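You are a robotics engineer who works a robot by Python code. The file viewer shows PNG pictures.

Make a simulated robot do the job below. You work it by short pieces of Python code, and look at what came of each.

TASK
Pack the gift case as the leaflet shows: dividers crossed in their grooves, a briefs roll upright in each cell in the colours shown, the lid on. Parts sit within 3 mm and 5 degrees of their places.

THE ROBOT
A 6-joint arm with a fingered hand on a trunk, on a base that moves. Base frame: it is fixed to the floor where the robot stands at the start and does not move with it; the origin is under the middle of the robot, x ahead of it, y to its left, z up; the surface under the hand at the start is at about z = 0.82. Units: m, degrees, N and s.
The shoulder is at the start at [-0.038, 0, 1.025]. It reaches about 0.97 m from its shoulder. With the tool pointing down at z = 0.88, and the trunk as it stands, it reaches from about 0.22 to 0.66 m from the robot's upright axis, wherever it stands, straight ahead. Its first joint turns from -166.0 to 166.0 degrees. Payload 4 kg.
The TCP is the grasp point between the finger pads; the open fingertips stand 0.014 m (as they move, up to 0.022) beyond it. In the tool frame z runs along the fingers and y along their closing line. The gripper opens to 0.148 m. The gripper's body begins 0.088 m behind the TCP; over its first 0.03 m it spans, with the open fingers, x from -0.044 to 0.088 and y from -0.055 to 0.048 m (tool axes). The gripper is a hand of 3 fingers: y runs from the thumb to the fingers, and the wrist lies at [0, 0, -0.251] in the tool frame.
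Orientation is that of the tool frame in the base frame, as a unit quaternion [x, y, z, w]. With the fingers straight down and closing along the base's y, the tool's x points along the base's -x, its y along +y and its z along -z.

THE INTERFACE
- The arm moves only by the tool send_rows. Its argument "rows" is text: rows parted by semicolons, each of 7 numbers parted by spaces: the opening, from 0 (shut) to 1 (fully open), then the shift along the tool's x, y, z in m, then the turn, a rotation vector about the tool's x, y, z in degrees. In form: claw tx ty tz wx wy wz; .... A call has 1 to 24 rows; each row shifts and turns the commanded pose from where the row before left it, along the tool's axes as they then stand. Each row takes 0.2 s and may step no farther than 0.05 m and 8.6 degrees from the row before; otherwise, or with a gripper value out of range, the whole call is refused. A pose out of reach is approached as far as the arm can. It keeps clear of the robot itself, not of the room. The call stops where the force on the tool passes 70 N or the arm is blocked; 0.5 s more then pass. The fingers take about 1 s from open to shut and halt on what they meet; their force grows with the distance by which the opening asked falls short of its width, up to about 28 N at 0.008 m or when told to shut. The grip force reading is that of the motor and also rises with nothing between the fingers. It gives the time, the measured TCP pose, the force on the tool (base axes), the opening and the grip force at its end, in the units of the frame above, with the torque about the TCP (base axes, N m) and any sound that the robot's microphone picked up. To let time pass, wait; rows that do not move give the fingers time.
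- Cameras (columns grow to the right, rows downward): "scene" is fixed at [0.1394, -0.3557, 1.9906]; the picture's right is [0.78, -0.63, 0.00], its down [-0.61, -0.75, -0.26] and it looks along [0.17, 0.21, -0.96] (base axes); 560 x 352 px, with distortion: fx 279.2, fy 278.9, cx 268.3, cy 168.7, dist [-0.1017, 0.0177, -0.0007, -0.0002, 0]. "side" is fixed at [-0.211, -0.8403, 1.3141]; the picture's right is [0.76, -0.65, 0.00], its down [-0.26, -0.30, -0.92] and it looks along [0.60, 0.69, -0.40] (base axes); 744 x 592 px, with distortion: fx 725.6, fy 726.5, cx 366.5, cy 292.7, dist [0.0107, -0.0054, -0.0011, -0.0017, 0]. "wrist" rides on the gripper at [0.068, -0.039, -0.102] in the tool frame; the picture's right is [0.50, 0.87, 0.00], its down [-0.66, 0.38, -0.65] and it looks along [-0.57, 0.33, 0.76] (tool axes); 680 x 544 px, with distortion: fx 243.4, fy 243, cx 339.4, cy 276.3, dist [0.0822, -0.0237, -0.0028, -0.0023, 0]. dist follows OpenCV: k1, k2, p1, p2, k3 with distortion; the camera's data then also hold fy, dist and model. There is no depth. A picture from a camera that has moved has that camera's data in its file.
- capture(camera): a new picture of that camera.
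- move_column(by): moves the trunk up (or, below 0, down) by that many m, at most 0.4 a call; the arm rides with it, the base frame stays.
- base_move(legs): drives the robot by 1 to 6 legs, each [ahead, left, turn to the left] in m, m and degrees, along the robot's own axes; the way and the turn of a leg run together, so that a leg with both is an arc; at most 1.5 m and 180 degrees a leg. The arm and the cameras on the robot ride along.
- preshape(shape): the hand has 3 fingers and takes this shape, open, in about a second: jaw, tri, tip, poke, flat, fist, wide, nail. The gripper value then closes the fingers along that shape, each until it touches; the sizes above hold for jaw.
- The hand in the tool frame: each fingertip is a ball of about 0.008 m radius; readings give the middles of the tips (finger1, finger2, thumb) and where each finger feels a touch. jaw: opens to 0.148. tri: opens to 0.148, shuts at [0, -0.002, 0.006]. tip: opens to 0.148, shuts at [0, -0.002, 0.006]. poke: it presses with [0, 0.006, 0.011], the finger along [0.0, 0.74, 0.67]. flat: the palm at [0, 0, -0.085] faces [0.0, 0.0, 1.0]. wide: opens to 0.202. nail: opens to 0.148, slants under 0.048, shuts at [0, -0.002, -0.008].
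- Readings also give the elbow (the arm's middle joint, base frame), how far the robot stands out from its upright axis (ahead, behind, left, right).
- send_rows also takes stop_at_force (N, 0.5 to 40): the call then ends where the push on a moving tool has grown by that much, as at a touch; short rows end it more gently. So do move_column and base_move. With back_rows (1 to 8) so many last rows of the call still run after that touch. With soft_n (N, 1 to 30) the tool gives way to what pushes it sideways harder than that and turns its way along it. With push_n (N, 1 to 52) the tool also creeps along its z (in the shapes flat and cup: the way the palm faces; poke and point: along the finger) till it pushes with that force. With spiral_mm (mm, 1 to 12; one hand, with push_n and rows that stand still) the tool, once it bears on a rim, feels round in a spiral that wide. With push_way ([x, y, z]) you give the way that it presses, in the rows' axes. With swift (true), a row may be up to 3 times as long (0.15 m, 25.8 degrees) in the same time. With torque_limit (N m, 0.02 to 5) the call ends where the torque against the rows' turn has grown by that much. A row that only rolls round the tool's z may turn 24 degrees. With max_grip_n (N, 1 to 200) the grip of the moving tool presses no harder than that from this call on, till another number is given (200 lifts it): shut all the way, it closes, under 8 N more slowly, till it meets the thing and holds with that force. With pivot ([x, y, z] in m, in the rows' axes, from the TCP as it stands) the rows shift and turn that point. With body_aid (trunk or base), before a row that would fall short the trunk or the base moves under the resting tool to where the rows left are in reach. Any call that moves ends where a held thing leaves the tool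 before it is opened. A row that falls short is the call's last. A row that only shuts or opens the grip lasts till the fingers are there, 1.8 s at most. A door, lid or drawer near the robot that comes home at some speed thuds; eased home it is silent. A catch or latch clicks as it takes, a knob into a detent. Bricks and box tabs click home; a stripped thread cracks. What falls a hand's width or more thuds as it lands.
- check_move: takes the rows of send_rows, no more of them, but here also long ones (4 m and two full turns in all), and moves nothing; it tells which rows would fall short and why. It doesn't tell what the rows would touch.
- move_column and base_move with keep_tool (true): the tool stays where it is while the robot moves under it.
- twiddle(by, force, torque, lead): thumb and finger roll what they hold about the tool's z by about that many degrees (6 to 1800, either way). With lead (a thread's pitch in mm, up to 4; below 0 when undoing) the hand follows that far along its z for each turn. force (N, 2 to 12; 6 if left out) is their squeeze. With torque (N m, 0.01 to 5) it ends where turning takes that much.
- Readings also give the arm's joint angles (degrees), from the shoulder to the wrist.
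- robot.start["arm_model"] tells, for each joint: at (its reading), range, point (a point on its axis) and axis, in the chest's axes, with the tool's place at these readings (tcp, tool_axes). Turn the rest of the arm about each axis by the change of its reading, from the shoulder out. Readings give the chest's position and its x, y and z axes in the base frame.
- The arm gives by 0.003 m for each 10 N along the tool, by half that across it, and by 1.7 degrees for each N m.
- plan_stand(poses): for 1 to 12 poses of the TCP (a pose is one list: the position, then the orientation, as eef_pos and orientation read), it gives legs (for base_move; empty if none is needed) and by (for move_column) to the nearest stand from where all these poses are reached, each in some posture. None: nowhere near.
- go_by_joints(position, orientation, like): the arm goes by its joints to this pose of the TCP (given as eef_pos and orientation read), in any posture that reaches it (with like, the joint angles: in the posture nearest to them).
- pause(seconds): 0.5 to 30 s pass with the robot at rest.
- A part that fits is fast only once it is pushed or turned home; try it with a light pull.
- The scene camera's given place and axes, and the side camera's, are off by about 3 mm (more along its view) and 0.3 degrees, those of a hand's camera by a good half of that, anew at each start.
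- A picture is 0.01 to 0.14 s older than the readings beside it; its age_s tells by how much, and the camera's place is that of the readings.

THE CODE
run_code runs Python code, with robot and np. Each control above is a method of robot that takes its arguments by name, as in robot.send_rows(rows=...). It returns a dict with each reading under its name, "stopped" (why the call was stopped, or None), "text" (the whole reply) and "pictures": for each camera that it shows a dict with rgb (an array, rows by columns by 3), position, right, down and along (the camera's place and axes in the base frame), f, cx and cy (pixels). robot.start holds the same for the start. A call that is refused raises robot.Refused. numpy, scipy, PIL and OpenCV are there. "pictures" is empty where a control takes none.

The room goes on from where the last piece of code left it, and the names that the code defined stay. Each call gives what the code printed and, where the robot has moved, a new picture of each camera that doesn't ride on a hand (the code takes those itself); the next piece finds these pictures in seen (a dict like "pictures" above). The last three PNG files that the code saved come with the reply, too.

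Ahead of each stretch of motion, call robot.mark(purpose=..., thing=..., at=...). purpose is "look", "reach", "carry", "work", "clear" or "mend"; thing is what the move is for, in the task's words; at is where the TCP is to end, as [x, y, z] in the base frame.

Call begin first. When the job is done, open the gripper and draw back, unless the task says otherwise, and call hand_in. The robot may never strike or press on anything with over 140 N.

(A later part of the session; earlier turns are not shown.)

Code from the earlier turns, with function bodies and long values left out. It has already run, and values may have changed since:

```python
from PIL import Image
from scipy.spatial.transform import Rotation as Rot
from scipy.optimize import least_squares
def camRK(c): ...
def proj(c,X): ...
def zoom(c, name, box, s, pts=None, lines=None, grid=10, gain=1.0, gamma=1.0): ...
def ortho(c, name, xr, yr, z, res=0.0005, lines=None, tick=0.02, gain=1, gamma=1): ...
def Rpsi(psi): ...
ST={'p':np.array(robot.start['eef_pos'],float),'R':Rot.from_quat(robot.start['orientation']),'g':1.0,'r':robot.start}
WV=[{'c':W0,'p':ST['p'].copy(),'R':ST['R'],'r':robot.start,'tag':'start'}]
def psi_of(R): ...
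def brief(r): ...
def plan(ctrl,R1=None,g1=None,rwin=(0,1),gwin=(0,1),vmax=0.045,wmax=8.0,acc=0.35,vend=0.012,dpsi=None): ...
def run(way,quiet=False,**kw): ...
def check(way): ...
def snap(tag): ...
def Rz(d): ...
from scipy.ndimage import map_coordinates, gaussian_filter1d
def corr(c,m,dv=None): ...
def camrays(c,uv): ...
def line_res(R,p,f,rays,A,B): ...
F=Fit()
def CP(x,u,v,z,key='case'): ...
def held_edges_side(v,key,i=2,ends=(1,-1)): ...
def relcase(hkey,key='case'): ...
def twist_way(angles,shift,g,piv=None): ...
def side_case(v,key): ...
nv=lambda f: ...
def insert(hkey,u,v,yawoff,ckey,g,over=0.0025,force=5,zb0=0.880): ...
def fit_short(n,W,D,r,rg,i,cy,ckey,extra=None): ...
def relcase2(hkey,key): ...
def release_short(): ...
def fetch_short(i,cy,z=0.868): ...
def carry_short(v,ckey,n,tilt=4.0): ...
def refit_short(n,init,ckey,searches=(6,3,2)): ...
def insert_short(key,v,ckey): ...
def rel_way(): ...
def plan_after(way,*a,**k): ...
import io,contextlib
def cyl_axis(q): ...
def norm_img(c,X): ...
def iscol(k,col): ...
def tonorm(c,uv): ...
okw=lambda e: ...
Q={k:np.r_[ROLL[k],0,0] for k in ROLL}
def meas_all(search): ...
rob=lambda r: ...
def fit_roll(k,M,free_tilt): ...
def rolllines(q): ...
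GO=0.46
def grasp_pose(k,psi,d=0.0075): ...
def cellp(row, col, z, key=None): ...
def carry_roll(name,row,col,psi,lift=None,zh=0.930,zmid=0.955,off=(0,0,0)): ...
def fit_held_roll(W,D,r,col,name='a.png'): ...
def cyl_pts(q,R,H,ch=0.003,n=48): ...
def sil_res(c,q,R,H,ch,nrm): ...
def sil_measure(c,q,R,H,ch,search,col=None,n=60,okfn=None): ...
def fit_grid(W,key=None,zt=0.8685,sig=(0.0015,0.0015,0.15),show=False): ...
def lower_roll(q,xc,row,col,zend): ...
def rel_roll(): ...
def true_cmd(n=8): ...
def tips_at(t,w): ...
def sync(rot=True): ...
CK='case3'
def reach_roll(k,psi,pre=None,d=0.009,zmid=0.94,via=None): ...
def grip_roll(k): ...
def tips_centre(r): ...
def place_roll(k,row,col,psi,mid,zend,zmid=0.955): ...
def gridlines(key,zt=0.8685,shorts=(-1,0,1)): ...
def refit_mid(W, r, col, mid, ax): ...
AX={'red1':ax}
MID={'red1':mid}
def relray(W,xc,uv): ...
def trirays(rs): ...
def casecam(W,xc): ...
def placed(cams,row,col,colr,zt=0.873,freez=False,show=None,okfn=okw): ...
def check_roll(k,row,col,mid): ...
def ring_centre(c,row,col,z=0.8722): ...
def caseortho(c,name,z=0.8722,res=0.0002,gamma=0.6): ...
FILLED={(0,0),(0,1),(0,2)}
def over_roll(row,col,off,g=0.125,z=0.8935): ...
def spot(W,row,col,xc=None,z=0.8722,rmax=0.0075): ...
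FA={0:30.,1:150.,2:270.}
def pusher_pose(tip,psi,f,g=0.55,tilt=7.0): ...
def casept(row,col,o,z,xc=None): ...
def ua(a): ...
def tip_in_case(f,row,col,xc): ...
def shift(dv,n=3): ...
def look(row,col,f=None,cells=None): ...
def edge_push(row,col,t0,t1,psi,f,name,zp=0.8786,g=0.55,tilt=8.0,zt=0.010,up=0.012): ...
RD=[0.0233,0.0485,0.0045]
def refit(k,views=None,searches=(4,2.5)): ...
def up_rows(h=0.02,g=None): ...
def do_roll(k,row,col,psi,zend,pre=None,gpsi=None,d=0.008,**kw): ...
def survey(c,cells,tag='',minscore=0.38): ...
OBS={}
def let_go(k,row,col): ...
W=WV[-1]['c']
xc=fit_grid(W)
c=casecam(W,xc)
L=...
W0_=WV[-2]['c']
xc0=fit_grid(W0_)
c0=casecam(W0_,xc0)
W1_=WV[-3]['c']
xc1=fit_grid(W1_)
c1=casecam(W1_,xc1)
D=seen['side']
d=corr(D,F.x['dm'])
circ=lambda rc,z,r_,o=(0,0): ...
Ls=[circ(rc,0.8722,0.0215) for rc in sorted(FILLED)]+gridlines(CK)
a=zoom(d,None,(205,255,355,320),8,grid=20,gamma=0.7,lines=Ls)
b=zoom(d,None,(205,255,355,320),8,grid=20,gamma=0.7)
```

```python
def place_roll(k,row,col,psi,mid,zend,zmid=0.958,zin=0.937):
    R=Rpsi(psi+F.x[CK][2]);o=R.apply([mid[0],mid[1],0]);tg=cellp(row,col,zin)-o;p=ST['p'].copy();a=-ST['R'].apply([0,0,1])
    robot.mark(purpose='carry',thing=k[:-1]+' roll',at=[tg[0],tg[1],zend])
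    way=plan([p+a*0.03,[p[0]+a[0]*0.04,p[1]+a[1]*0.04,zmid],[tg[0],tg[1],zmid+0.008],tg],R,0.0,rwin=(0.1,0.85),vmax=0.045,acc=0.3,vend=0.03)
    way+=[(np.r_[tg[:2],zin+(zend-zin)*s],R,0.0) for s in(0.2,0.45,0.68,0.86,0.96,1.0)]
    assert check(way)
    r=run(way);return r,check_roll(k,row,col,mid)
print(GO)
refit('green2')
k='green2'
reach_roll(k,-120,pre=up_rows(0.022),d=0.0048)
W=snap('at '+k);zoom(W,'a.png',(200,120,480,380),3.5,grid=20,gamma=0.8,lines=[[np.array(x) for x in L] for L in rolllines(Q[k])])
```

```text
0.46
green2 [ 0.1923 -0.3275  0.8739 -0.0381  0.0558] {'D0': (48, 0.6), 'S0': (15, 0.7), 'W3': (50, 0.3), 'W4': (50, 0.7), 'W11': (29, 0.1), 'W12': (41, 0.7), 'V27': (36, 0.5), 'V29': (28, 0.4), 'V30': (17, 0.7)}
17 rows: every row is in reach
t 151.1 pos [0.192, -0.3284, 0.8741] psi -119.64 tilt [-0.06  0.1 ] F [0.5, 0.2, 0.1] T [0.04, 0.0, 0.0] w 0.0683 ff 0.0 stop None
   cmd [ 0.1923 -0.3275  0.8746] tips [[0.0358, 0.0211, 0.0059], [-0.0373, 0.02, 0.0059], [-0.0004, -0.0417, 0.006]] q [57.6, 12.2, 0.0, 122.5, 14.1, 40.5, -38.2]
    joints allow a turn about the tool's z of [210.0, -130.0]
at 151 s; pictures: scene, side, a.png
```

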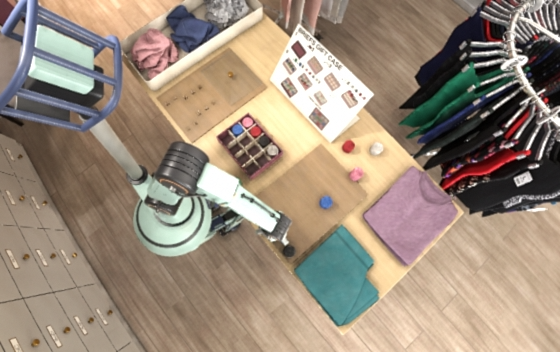

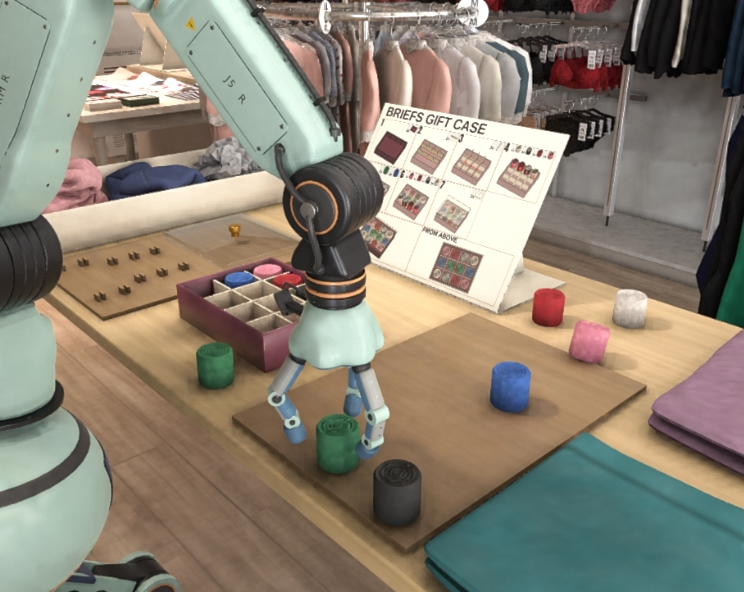

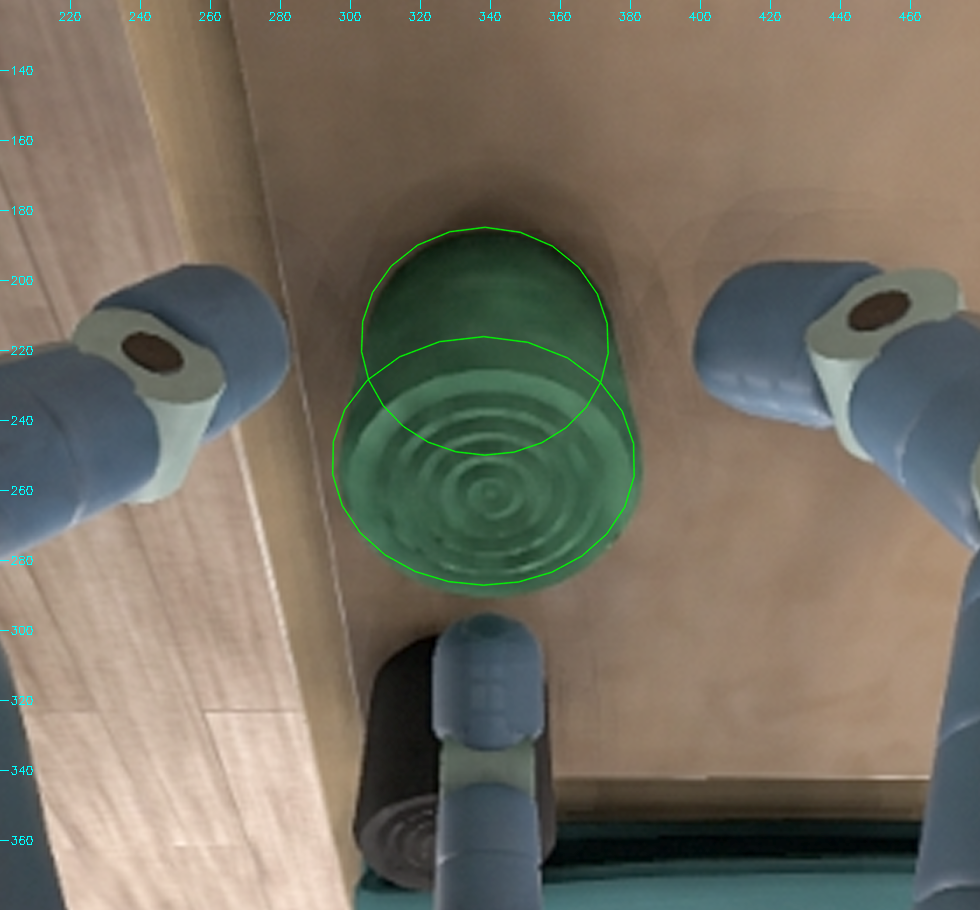

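```python
MID[k],AX[k]=grip_roll(k);print('tips centre',tips_centre(ST['r'])*1000, ST['r'].get('touch'))
assert np.hypot(*MID[k][:2])<0.005 and np.hypot(*AX[k][:2])<0.07
r,e=place_roll(k,1,1,-105,MID[k]*[0.7,0.7,1],0.8850)
W=WV[-1]['c'];c=casecam(W,WV[-1]['xc']);survey(c,sorted(FILLED),'down',0.25);spot(W,1,0,WV[-1]['xc'])
caseortho(c,'b.png',res=0.00025)
```

```text
t 152.6 pos [0.192, -0.3284, 0.8744] psi -119.74 tilt [-0.06  0.1 ] F [0.4, -0.3, 0.0] T [0.01, 0.01, 0.0] w 0.0429 ff 7.7 stop None
   cmd [ 0.1923 -0.3275  0.8746] tips [[0.0257, 0.0145, 0.0053], [-0.0254, 0.0149, 0.0064], [-0.0004, -0.0278, 0.0055]] q [57.6, 12.1, 0.0, 122.5, 14.1, 40.5, -38.2]
    mean force [0.17, 0.11, 0.2]
    touch [[0.0213, 0.0125, 0.0044], [-0.0209, 0.012, 0.0053], [0.0015, -0.0223, 0.0059]]
    joints allow a turn about the tool's z of [210.0, -130.0]
held roll [ 0.1945 -0.3274  0.8739 -0.7908  0.3385] in tool [0.0021 0.0017 0.0005] [(49, 0.67), (40, 0.43)]
mid in tool [0.0021 0.0021 0.0248] lean in tool [-0.0409 -0.9536]
tips centre [0.0438 1.1283] [[0.0213, 0.0125, 0.0044], [-0.0209, 0.012, 0.0053], [0.0015, -0.0223, 0.0059]]
19 rows: every row is in reach
t 156.7 pos [0.3327, 0.0422, 0.8853] psi -104.54 tilt [0. 0.] F [0.1, 0.2, -0.5] T [-0.02, -0.03, -0.01] w 0.0424 ff 7.7 stop None
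   cmd [0.3329 0.043  0.885 ] tips [[0.0257, 0.0145, 0.0053], [-0.0244, 0.0145, 0.0059], [0.0003, -0.0266, 0.0057]] q [-7.1, 3.1, 0.0, 127.0, -2.1, 39.3, 23.1]
    touch [[0.0218, 0.0114, 0.0048], [-0.0198, 0.0126, 0.0065], [0.0008, -0.0219, 0.0061]]
    joints allow a turn about the tool's z of [150.0, -190.0]
grid [0.3347 0.017  0.6864] d [-0.0003  0.0013 -0.0436] n 13 res 0.31
roll - cell (mm) [ 0.0913 -2.0617] tips centre [0.65   1.5824]
down (0, 0) [-1.4 -0. ] |1.4| score 0.48 slope [ 0.67 -0.16]
down (0, 1) [-0.7  1.5] |1.7| score 0.31 slope [ 0.68 -0.65]
down (0, 2) [0.6 1.3] |1.4| score 0.43 slope [ 0.69 -1.16]
down (0, 3) [ 3.1 -4.7] |5.6| score 0.37 slope [ 0.71 -1.71]
down (1, 0) [3.2 2. ] |3.8| score 0.56 slope [ 0.21 -0.14]
ring centre [3.3 1.8] score 0.60 px [387.1706 131.8572]
at 157 s; pictures: scene, side, g.png, a.png, b.png
```

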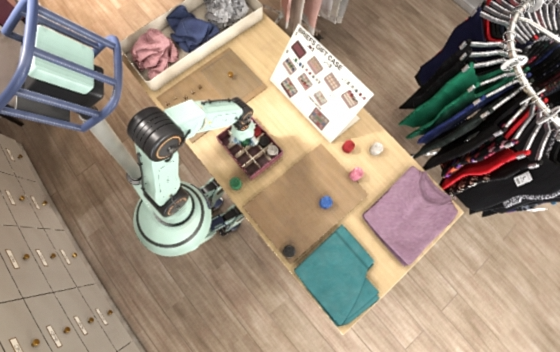

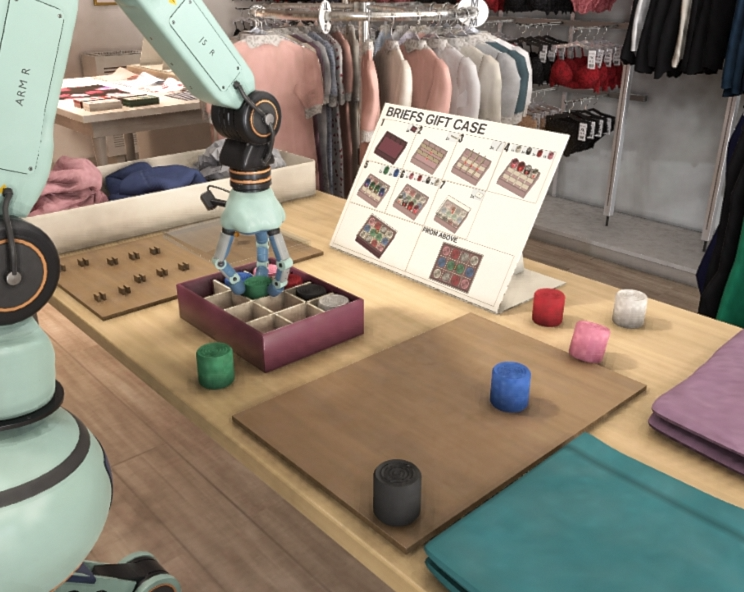

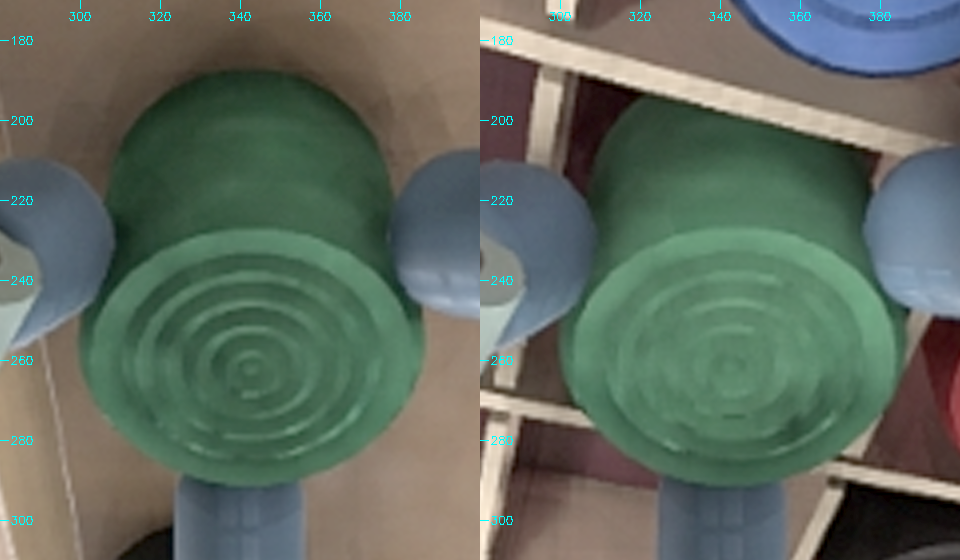

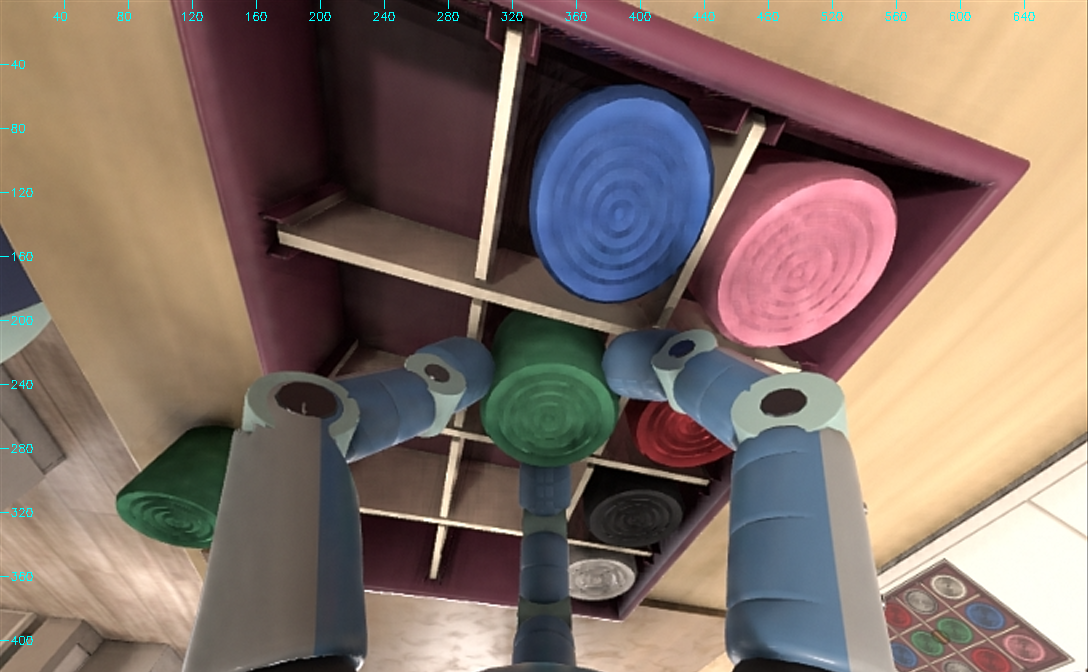

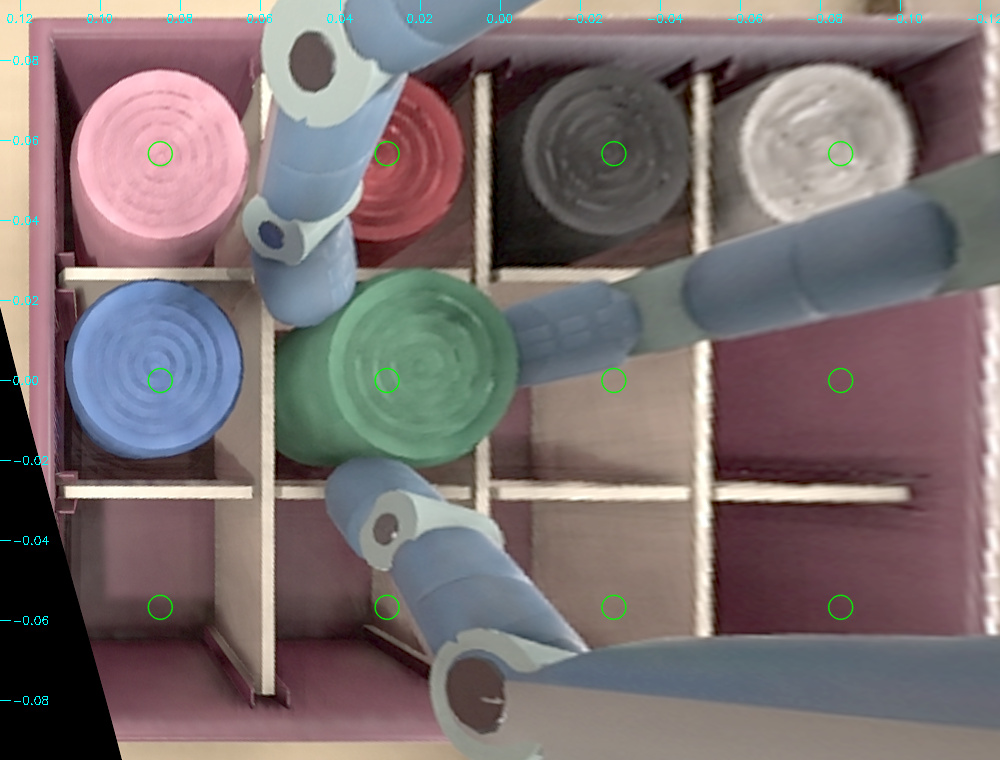

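```python
W=WV[-1]['c'];xc=WV[-1]['xc'];c=casecam(W,xc);r=ST['r']
print('cam',c['position'])
for z in(0.883,0.884,0.885,0.886,0.887):
    print(z,ring_centre(c,1,1,z))
tcp=Rz(-xc[2])@(np.array(r['eef_pos'])-[xc[0],xc[1],0]);print('tcp rel cell',(tcp-[0,0.02835,0])*1000)
R=Rot.from_quat(r['orientation'])
print('tips rel cell',[np.round((tip_in_case(f,1,1,xc))*1000,1) for f in range(3)])
def fit_grid_z(W,key=None,zt=0.8685):
    out=[]
    for z in (zt-0.002,zt-0.001,zt,zt+0.001,zt+0.002):
        print(z,end=' ');out.append(fit_grid(W,zt=z))
fit_grid_z(W)
cw=corr(W,F.x['wm']);print(R.inv().apply(cw['position']-r['eef_pos']))
```

```text
cam [-0.0205  0.1033  0.985 ]
0.883 (array([ 0.0013, -0.0012]), np.float32(0.3474642))
0.884 (array([ 0.0011, -0.0004]), np.float32(0.35024136))
0.885 (array([0.001 , 0.0003]), np.float32(0.35786027))
0.886 (array([0.0008, 0.001 ]), np.float32(0.3645074))
0.887 (array([0.0005, 0.0018]), np.float32(0.37183812))
tcp rel cell [ -1.7364  -3.1206 885.3   ]
tips rel cell [array([ 19. ,  17.9, 880. ]), array([  5.8, -30.5, 879.4]), array([-27.3,   4.2, 879.6])]
0.8665 grid [0.3347 0.0159 0.5467] d [-0.0003  0.0002 -0.1833] n 12 res 0.22
0.8675 grid [0.3348 0.0165 0.6317] d [-0.0002  0.0008 -0.0983] n 13 res 0.19
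0.8685 grid [0.3347 0.017  0.6864] d [-0.0003  0.0013 -0.0436] n 13 res 0.31
0.8695 grid [0.3348 0.0173 0.6599] d [-0.0002  0.0016 -0.0701] n 14 res 0.33
0.8705 grid [0.3349 0.0157 0.5949] d [-0.0001 -0.     -0.1351] n 6 res 0.16
[ 0.0704 -0.0386 -0.0997]
at 157 s; pictures: none, as the robot has not moved
```

```python
def let_go(k,row,col,dv=None):
    robot.mark(purpose='clear',thing=k[:-1]+' roll',at=list(ST['p']+[0,0,0.016]))
    p=ST['p'].copy();R=ST['R'];way=[]
    if dv is not None:
        p=p+np.array(dv);way=[(p,R,0.0),(p,R,0.0)]
    r=run(way+[(p+[0,0,0.0003],R,0.39),(p+[0,0,0.005],R,0.44),(p+[0,0,0.016],R,0.5)],quiet=True)
    FILLED.add((row,col))
    W=snap('free '+k);xc=fit_grid(W);WV[-1]['xc']=xc;c=casecam(W,xc)
    caseortho(c,'a.png',res=0.00025);return survey(c,sorted(FILLED),'free',0.3)
let_go(k,1,1,(-0.001,0.001,-0.0005));brief(ST['r'])
```

```text
grid [0.3346 0.0142 0.5223] d [-0.0004 -0.0015 -0.2077] n 14 res 0.26
free (0, 0) [-0.2  0.6] |0.6| score 0.52 slope [ 0.6  -0.14]
free (0, 2) [ 2.3 -0.5] |2.4| score 0.49 slope [ 0.62 -1.02]
free (1, 0) [3.3 2.3] |4.0| score 0.54 slope [ 0.2  -0.13]
free (1, 1) [ 1.  -0.2] |1.0| score 0.35 slope [ 0.18 -0.58]
t 158.7 pos [0.3317, 0.043, 0.9003] psi -104.38 tilt [0. 0.] F [0.0, 0.1, 0.2] T [0.02, -0.01, -0.02] w 0.074 ff 0.1 stop None
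   cmd [0.3319 0.044  0.9005] tips [[0.0391, 0.0218, 0.0046], [-0.0387, 0.0216, 0.0059], [-0.0005, -0.0445, 0.0057]] q [-7.2, 1.1, 0.0, 126.4, -2.0, 41.9, 23.1]
    joints allow a turn about the tool's z of [150.0, -190.0]
at 159 s; pictures: scene, side, a.png
```

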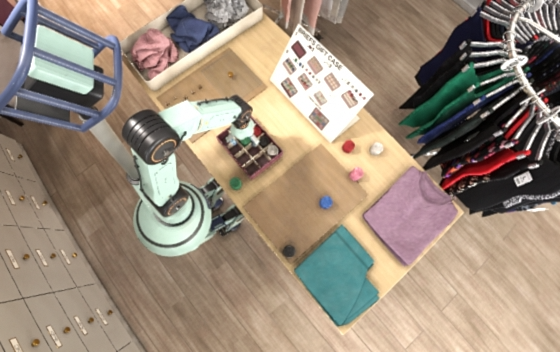

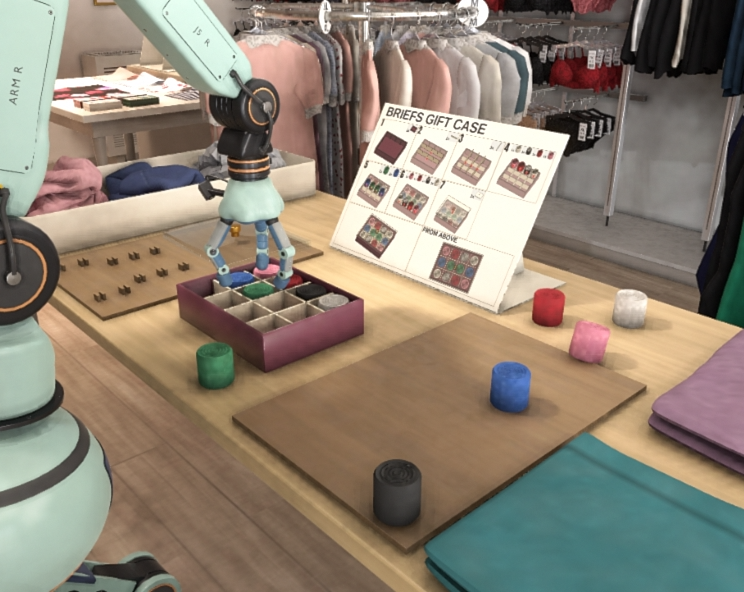

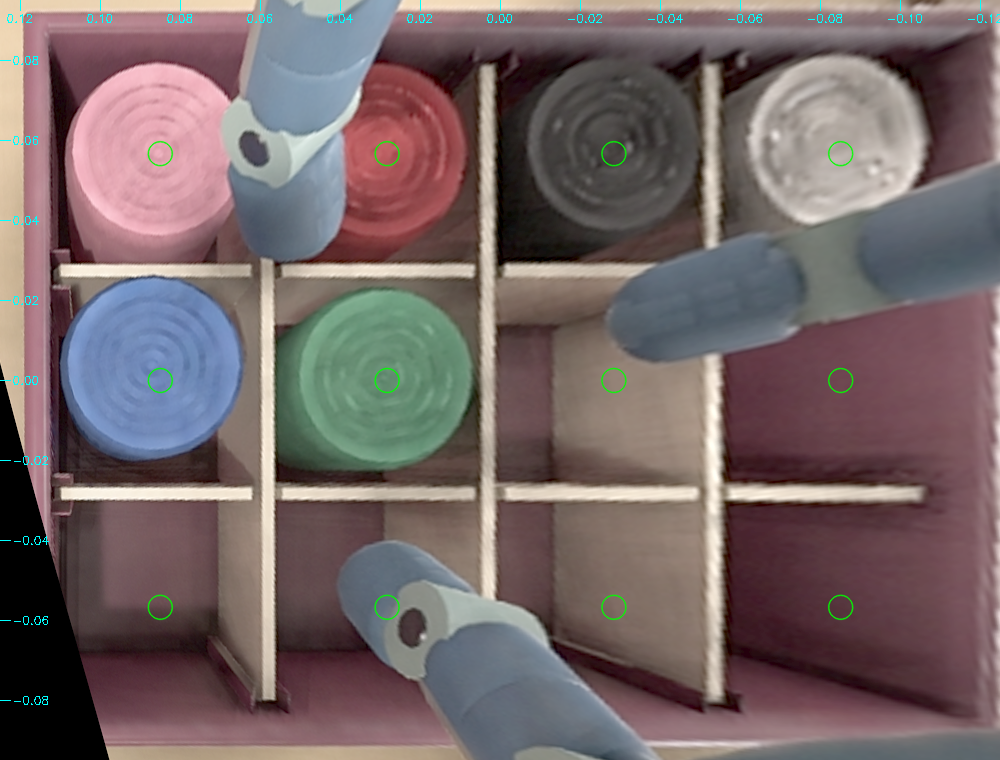

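```python
GSEG=[]
for u in(-0.02835,0.02835):
    for j in range(4): GSEG.append(((u,(j-2)*0.0567+0.008),(u,(j-1)*0.0567-0.008)))
for k_ in(-1,0,1):
    for j in range(3): GSEG.append((((j-1.5)*0.0567+0.008,k_*0.0567),((j-0.5)*0.0567-0.008,k_*0.0567)))
def movecam(c,z):
    o=dict(c);Rm=Rot.from_rotvec(np.radians(z[3:6]));piv=c['position']+0.12*np.array([0,0,-1.])
    o['position']=piv+Rm.apply(c['position']-piv)+z[:3]*1e-3
    for k in('right','down','along'): o[k]=Rm.apply(c[k])
    return o
def ridge_pts(c,A,B,n=7,s=0.003):
    # centre of the bright divider top, by a matched bar across it
    img=np.asarray(c['rgb']).astype(np.float32);g=img.min(2)
    d=np.cross([0,0,1],B-A);d/=np.linalg.norm(d);t=np.arange(-s-0.003,s+0.003,0.0001);out=[]
    ker=np.zeros(51);ker[10:41]=1/31;ker[:10]=-0.5/10;ker[41:]=-0.5/10
    for f in np.linspace(0,1,n):
        X=A+(B-A)*f;P_=X+t[:,None]*d;pr=[]
        for e in(-0.001,0,0.001):
            uv=proj(c,P_+e*(B-A)/np.linalg.norm(B-A));pr.append(map_coordinates(g,[uv[:,1],uv[:,0]],order=1,mode='nearest'))
        if uv.min()<2 or uv[:,0].max()>677 or uv[:,1].max()>541: continue
        pr=np.mean(pr,0);dg=np.gradient(gaussian_filter1d(pr,2))
        sc=np.minimum(dg[:-31],-dg[31:]);sm=dg[:-31]-dg[31:];i=int(np.argmax(sc+0.25*sm))
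        if sc[i]<1.2 or i<4 or i>len(sc)-5: continue
        i0=i-4+int(np.argmax(dg[i-4:i+5]));i1=i+27+int(np.argmin(dg[i+27:i+36]));m=(i0+i1)//2
        if pr[m]<120: continue
        uvm=proj(c,X+(t[i0]+t[i1])/2*d);col=img[int(round(uvm[1])),int(round(uvm[0]))]
        if col[2]>col[0]+3 or col[1]>col[0]+8: continue
        out.append(uvm)
    return np.array(out).reshape(-1,2)
def fit_cam(W,xc=None,zt=0.8685,verbose=True):
    c0=casecam(W,F.x[CK] if xc is None else xc);z=np.zeros(6);sig=np.array([2.5,2.5,2.5,0.3,0.3,0.3])
    for s_ in(0.0045,0.0025,0.0015):
        c=movecam(c0,z);obs=[]
        for a,b in GSEG:
            A,B=np.r_[a,zt],np.r_[b,zt];v=(A+B)/2-c['position']
            if v@c['along']/np.linalg.norm(v)<0.55: continue
            uv=ridge_pts(c,A,B,7,s_)
            if len(uv)>=3: obs.append((A,B,camrays(c,uv)))
        def f(u):
            R,K,d,p=camRK(movecam(c0,u*sig));return np.r_[rob(np.concatenate([line_res(R,p,K[0,0],ry,A,B) for A,B,ry in obs])/0.6)*0.6,u]
        o=least_squares(f,z/sig,jac='3-point');z=o.x*sig
    if verbose: print('cam fit',np.round(z,2),'segs',len(obs),'res %.2f'%np.median(np.abs(o.fun[:-6])))
    return movecam(c0,z)
for w in WV[-7:]:
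    print(w['tag'],w['r']['clock'],w['c'].get('age_s'))
    if w['tag'][:4] in('look','down','free'):
        w['cc']=fit_cam(w['c']);survey(w['cc'],sorted(FILLED),'  ',0.3)
caseortho(WV[-1]['cc'],'a.png',res=0.00025);caseortho(WV[-2]['cc'],'b.png',res=0.00025)
```

```text
free blue1 140.7 0.04
cam fit [-1.14  0.18 -0.22  0.02 -0.09  0.15] segs 17 res 0.12
   (0, 0) [ 0.9 -1.2] |1.5| score 0.34 slope [ 0.44 -0.6 ]
   (0, 1) [0.1 1.7] |1.7| score 0.45 slope [ 0.43 -1.  ]
   (0, 3) [-3.1  4. ] |5.1| score 0.30 slope [ 0.41 -1.83]
   (1, 0) [-0.9  3.9] |4.0| score 0.33 slope [-0.   -0.56]
   (1, 1) [-0.9 -1.3] |1.6| score 0.36 slope [-0.   -1.02]
look 144.3 0.022
cam fit [ 0.57 -0.55  0.74  0.05 -0.08  0.12] segs 11 res 0.09
   (0, 0) [ 1.  -0.3] |1.0| score 0.56 slope [ 0.24 -0.71]
   (0, 3) [-1.1 -4.3] |4.4| score 0.38 slope [ 0.22 -2.25]
   (1, 0) [-4.2  3. ] |5.2| score 0.34 slope [-0.31 -0.69]
look 147.4 0.037
cam fit [ 0.36  1.45 -0.94  0.03 -0.09  0.07] segs 10 res 0.11
   (0, 2) [1.7 1.3] |2.1| score 0.38 slope [ 0.59 -1.71]
   (0, 3) [ 1.  -2.9] |3.1| score 0.31 slope [ 0.59 -2.24]
   (1, 1) [-1.5  2. ] |2.5| score 0.33 slope [ 0.07 -1.2 ]
at green2 151.1 0.036
grip green2 152.6 0.036
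down green2 156.7 0.051
cam fit [ 0.08 -1.06  0.6  -0.13 -0.23  0.1 ] segs 11 res 0.11
   (0, 0) [-0.8  0.3] |0.9| score 0.48 slope [ 0.68 -0.16]
   (0, 1) [-0.   1.2] |1.2| score 0.31 slope [ 0.69 -0.66]
   (0, 2) [1.4 0.3] |1.4| score 0.43 slope [ 0.7  -1.16]
   (1, 0) [3.2 2.1] |3.8| score 0.57 slope [ 0.21 -0.15]
free green2 158.7 0.05
cam fit [ 0.04  0.68 -1.39 -0.04 -0.19  0.12] segs 15 res 0.17
   (0, 0) [-0.8 -0.1] |0.8| score 0.52 slope [ 0.61 -0.15]
   (0, 2) [ 1.5 -0.3] |1.5| score 0.48 slope [ 0.62 -1.02]
   (1, 0) [3.1 1.8] |3.6| score 0.54 slope [ 0.2  -0.13]
   (1, 1) [ 0.7 -0.2] |0.7| score 0.35 slope [ 0.18 -0.59]
at 159 s; pictures: a.png, b.png
```

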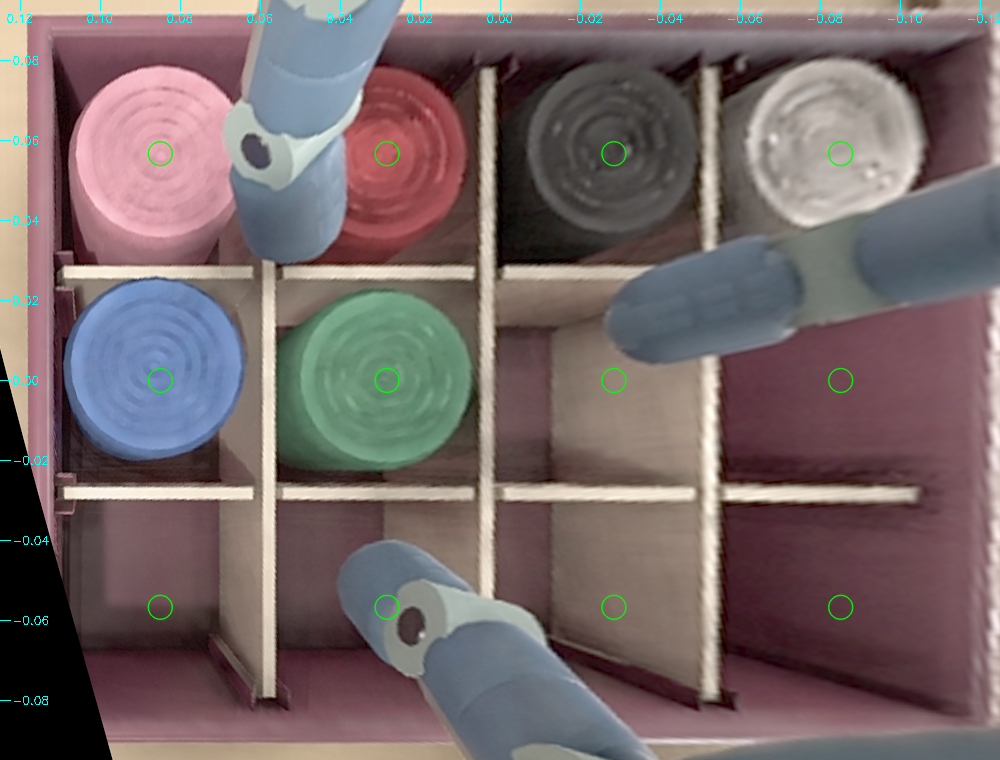

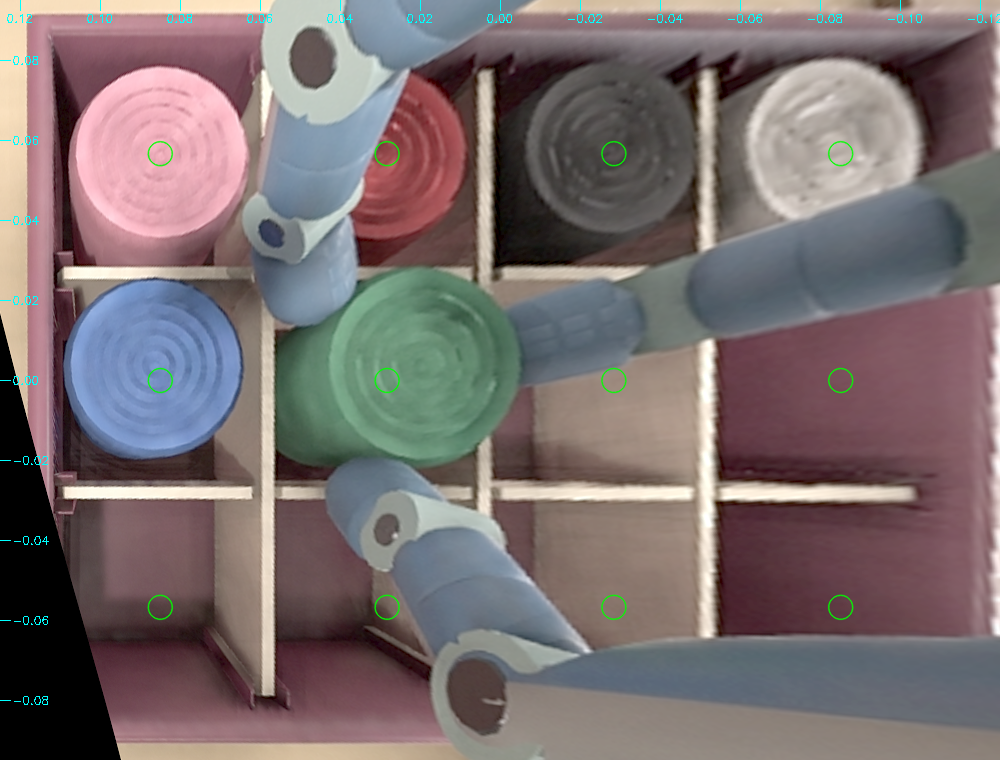

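```python
print([(i,w['tag'],w['r']['clock']) for i,w in enumerate(WV)])
HE=[]
for i,w in enumerate(WV):
    if w['r']['clock']<66: continue
    if np.hypot(*(w['p'][:2]-F.x[CK][:2]))>0.17: continue
    try:
        b=io.StringIO()
        with contextlib.redirect_stdout(b): w['cc']=fit_cam(w['c'])
        s=b.getvalue().strip();print(i,w['tag'],w['r']['clock'],'psi %.0f'%psi_of(w['R']),s)
        if int(s.split('segs')[1].split()[0])>=9 and float(s.split('res')[1])<0.3: HE.append(i)
    except Exception as e: print(i,e)
```

```text
[(0, 'start', 0.0), (1, 'hover d1', 3.7), (2, 'grip d1', 6.6), (3, 'd1 over case', 10.7), (4, 'd1 lined up', 12.1), (5, 'd1 down', 16.1), (6, 'd1 opening', 17.4), (7, 'd1 wait', 19.4), (8, 'd1 twist', 21.0), (9, 'around d2', 25.6), (10, 'grip d2', 26.9), (11, 'd2 over case', 30.5), (12, 'd2 down', 34.4), (13, 'grip s1', 40.2), (14, 's1 over case', 44.7), (15, 's1 down', 48.4), (16, 's1 released', 49.6), (17, 's2 over case', 59.1), (18, 's2 down', 62.5), (19, 's3 over case', 72.5), (20, 's3 down', 75.9), (21, 'around pink1', 80.2), (22, 'grip pink1', 81.9), (23, 'pink1 over cell', 85.0), (24, 'pink1 down', 86.8), (25, 'pink1 released', 88.7), (26, 'grip red1', 93.0), (27, 'down red1', 96.5), (28, 'grip black1', 102.3), (29, 'down black1', 106.0), (30, 'grip white1', 111.7), (31, 'down white1', 115.2), (32, 'down white1', 116.3), (33, 'free white1', 117.0), (34, 'press white', 119.8), (35, 'slid white', 120.8), (36, 'pusher white', 123.0), (37, 'look', 124.2), (38, 'look', 124.9), (39, 'look', 127.8), (40, 'look', 131.1), (41, 'grip blue1', 136.0), (42, 'down blue1', 139.6), (43, 'free blue1', 140.7), (44, 'look', 144.3), (45, 'look', 147.4), (46, 'at green2', 151.1), (47, 'grip green2', 152.6), (48, 'down green2', 156.7), (49, 'free green2',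 158.7)]
19 s3 over case 72.5 psi -179 cam fit [ 0.99 -1.66  0.78  0.07 -0.03 -0.09] segs 10 res 0.07
20 s3 down 75.9 psi -179 cam fit [ 0.82  1.41  1.87 -0.07 -0.07  0.04] segs 13 res 0.11
23 pink1 over cell 85.0 psi -105 cam fit [ 0.06  0.3   1.35  0.06 -0.06  0.15] segs 13 res 0.14
24 pink1 down 86.8 psi -105 cam fit [ 0.32  0.11  1.07  0.08 -0.09  0.1 ] segs 10 res 0.14
25 pink1 released 88.7 psi -105 cam fit [-1.02 -0.26  0.9   0.04 -0.07  0.09] segs 13 res 0.12
27 down red1 96.5 psi -90 cam fit [ 0.59 -0.06  1.43  0.09  0.04  0.07] segs 14 res 0.07
29 down black1 106.0 psi -89 cam fit [-0.3  -1.04  1.16  0.21 -0.18  0.12] segs 10 res 0.16
31 down white1 115.2 psi -74 cam fit [ 0.02 -0.1   0.32 -0.07  0.04 -0.17] segs 5 res 0.18
32 down white1 116.3 psi -74 cam fit [-0.5  -0.    0.09 -0.03  0.03 -0.15] segs 4 res 0.09
33 free white1 117.0 psi -74 cam fit [-0.53 -0.16  0.34 -0.05  0.01 -0.1 ] segs 6 res 0.09
34 press white 119.8 psi -74 cam fit [-0.7  -0.15  0.05 -0.07  0.03 -0.06] segs 5 res 0.17
35 slid white 120.8 psi -74 cam fit [ 0.23  0.36  0.21 -0.05  0.02 -0.04] segs 5 res 0.08
36 pusher white 123.0 psi -76 cam fit [ 0.21  0.84  0.43 -0.09  0.03 -0.08] segs 6 res 0.14
37 look 124.2 psi -76 cam fit [ 0.31  0.43  0.73 -0.1   0.04 -0.12] segs 6 res 0.18
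38 look 124.9 psi -76 cam fit [ 0.04 -0.62 -1.   -0.1   0.05 -0.12] segs 6 res 0.18
39 look 127.8 psi -76 cam fit [-0.24  1.35  0.69  0.   -0.17  0.05] segs 11 res 0.08
40 look 131.1 psi -62 cam fit [-0.1  -0.18  0.   -0.01 -0.03  0.08] segs 9 res 0.08
42 down blue1 139.6 psi -119 cam fit [ 0.24  0.14  0.59 -0.02 -0.05  0.12] segs 13 res 0.15
43 free blue1 140.7 psi -119 cam fit [-1.14  0.18 -0.22  0.02 -0.09  0.15] segs 17 res 0.12
44 look 144.3 psi -149 cam fit [ 0.57 -0.55  0.74  0.05 -0.08  0.12] segs 11 res 0.09
45 look 147.4 psi -149 cam fit [ 0.36  1.45 -0.94  0.03 -0.09  0.07] segs 10 res 0.11
48 down green2 156.7 psi -105 cam fit [ 0.08 -1.06  0.6  -0.13 -0.23  0.1 ] segs 11 res 0.11
49 free green2 158.7 psi -104 cam fit [ 0.04  0.68 -1.39 -0.04 -0.19  0.12] segs 15 res 0.17
at 159 s; pictures: none, as the robot has not moved
```

```python
def tipcircles(w):
    c=corr(w['c'],F.x['wm']);L=[]
    for t in w['r']['fingertips']:
        X=w['p']+w['R'].apply(t);v=X-c['position'];v/=np.linalg.norm(v);a=np.cross(v,[0,0,1.]);a/=np.linalg.norm(a);b=np.cross(v,a)
        L.append([X+0.008*(a*np.cos(s)+b*np.sin(s)) for s in np.linspace(0,6.284,30)])
    return c,L
ims=[]
for i in(46,47):
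    c,L=tipcircles(WV[i]);ims.append(zoom(c,None,(230,180,450,340),5,lines=L,grid=20,gamma=0.7))
Image.fromarray(np.vstack(ims)).save('a.png');print(F.x['wm'])
```

```text
[ 0.0004 -0.0021  0.0005  0.0042  0.0012  0.001 ]
at 159 s; pictures: a.png
```

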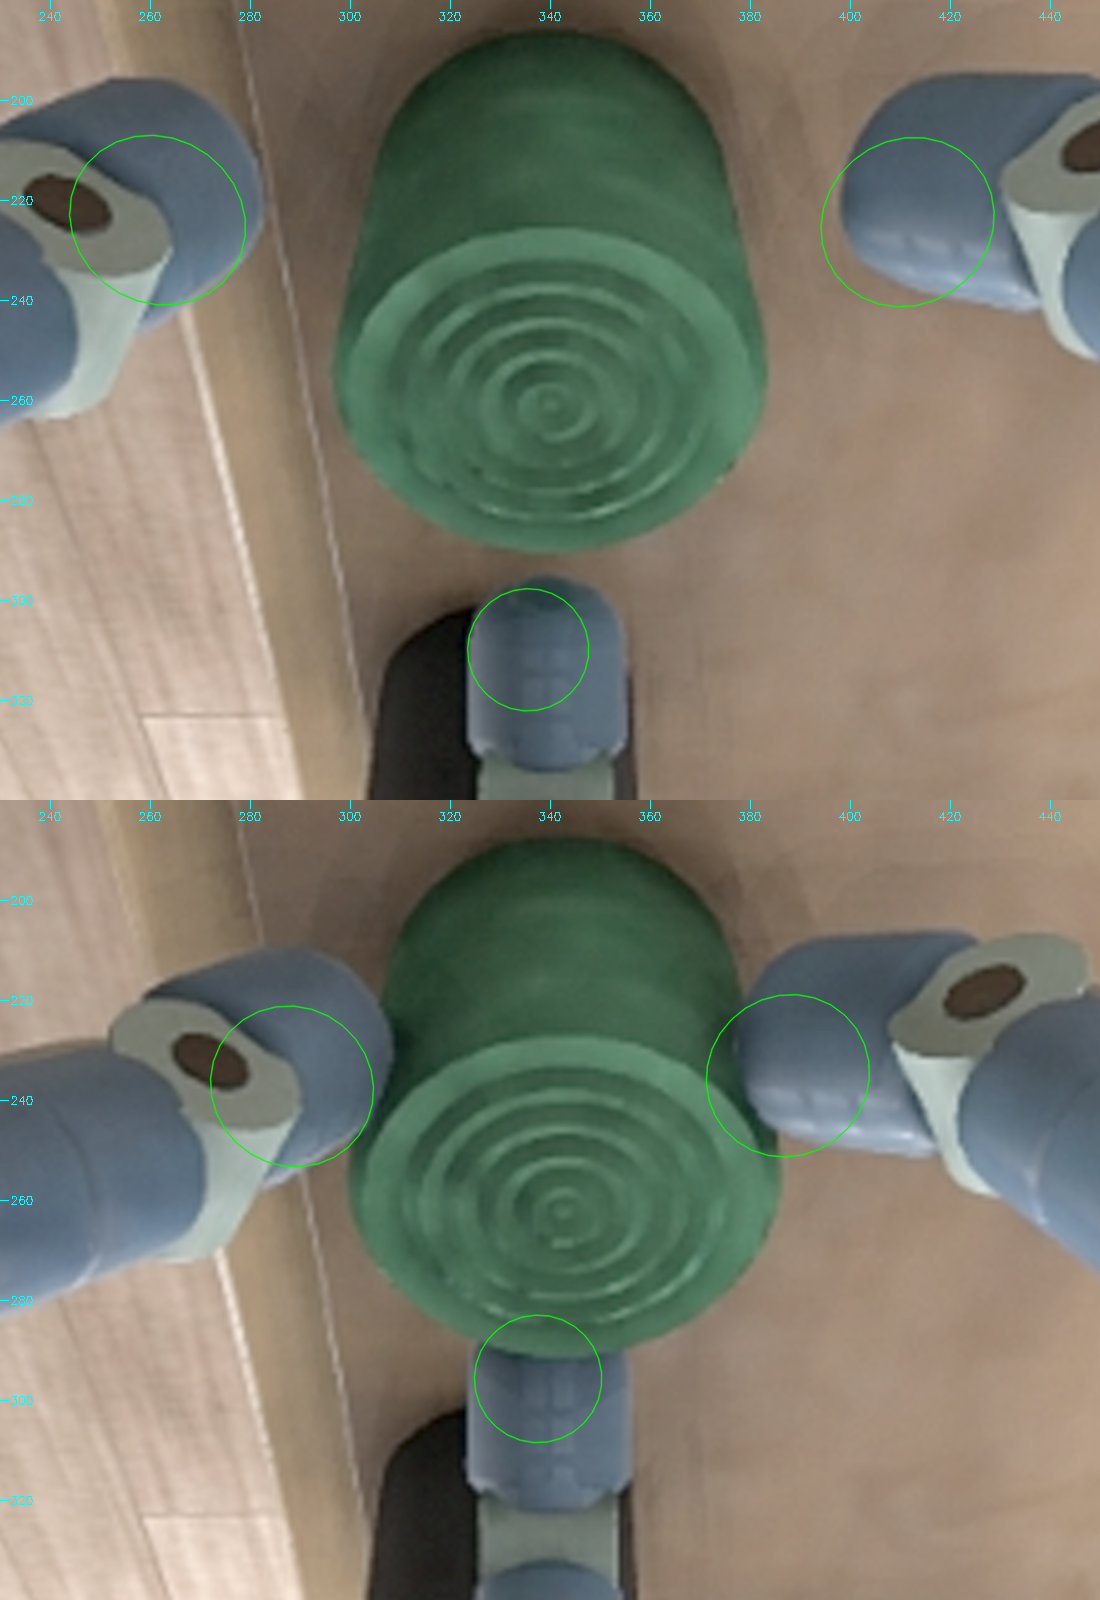

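```python
DELTA=np.array([0.0018,0.0009,0.0])
def pusher_pose(tip,psi,f,g=0.55,tilt=7.0):
    r_=0.008+g*0.148/2;t=np.array([r_*np.cos(np.radians(FA[f])),r_*np.sin(np.radians(FA[f])),0.006])
    R=Rpsi(psi);d=R.apply(t*[1,1,0]);d/=np.linalg.norm(d)
    R=Rot.from_rotvec(np.cross([0,0,1],d)*np.radians(tilt))*R
    return np.array(tip)-R.apply(t+DELTA),R
def look(row,col,f=None,cells=None,minscore=0.3):
    W=snap('look');c=fit_cam(W);WV[-1]['cc']=c
    if f is not None: print('tip',1000*tipcase(WV[-1],f,row,col))
    survey(c,cells or sorted(FILLED),'',minscore);caseortho(c,'a.png',res=0.00025);return c
def tool2case(w):
    cw=corr(w['c'],F.x['wm']);cc=w['cc'];A=np.array([cw[k] for k in('right','down','along')]);B=np.array([cc[k] for k in('right','down','along')])
    return lambda t:cc['position']+B.T@A@(w['p']+w['R'].apply(t)-cw['position'])
def tipcase(w,f,row,col): return tool2case(w)(np.array(w['r']['fingertips'][f])+DELTA)-[(1-row)*0.0567,(1.5-col)*0.0567,0]
for i,f in((44,0),(45,0)): print(1000*tipcase(WV[i],f,1,0))
r=edge_push(1,0,(0.0296,0.0152),(0.0237,0.0123),-115,0,'blue',zp=0.8788,tilt=9,up=0.003)
c=look(1,0,0)
```

```text
[ 22.3383  11.6247 879.6241]
[-18.4889  14.6314 876.9796]
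13 rows: every row is in reach
t 161.4 pos [0.318, 0.0866, 0.8927] psi -114.68 tilt [-7.14 -5.37] F [0.5, 0.2, 0.2] T [-0.01, -0.02, 0.0] w 0.0808 ff 0.0 stop None
   cmd [0.3173 0.0851 0.8927] tips [[0.042, 0.0241, 0.005], [-0.042, 0.0243, 0.0062], [0.0002, -0.0491, 0.0057]] q [-16.8, 6.3, 0.0, 121.6, -7.8, 50.5, 47.2]
    joints allow a turn about the tool's z of [120.0, -220.0]
cam fit [ 0.91 -1.23  0.85 -0.07 -0.15  0.12] segs 17 res 0.13
tip [ 25.2996  12.7206 880.9137]
 (0, 1) [-0.  2.] |2.0| score 0.40 slope [ 0.58 -1.12]
 (1, 0) [0.8 0.8] |1.1| score 0.52 slope [ 0.08 -0.63]
 (1, 1) [1.4 0.6] |1.5| score 0.39 slope [ 0.09 -1.13]
at 161 s; pictures: scene, side, a.png
```

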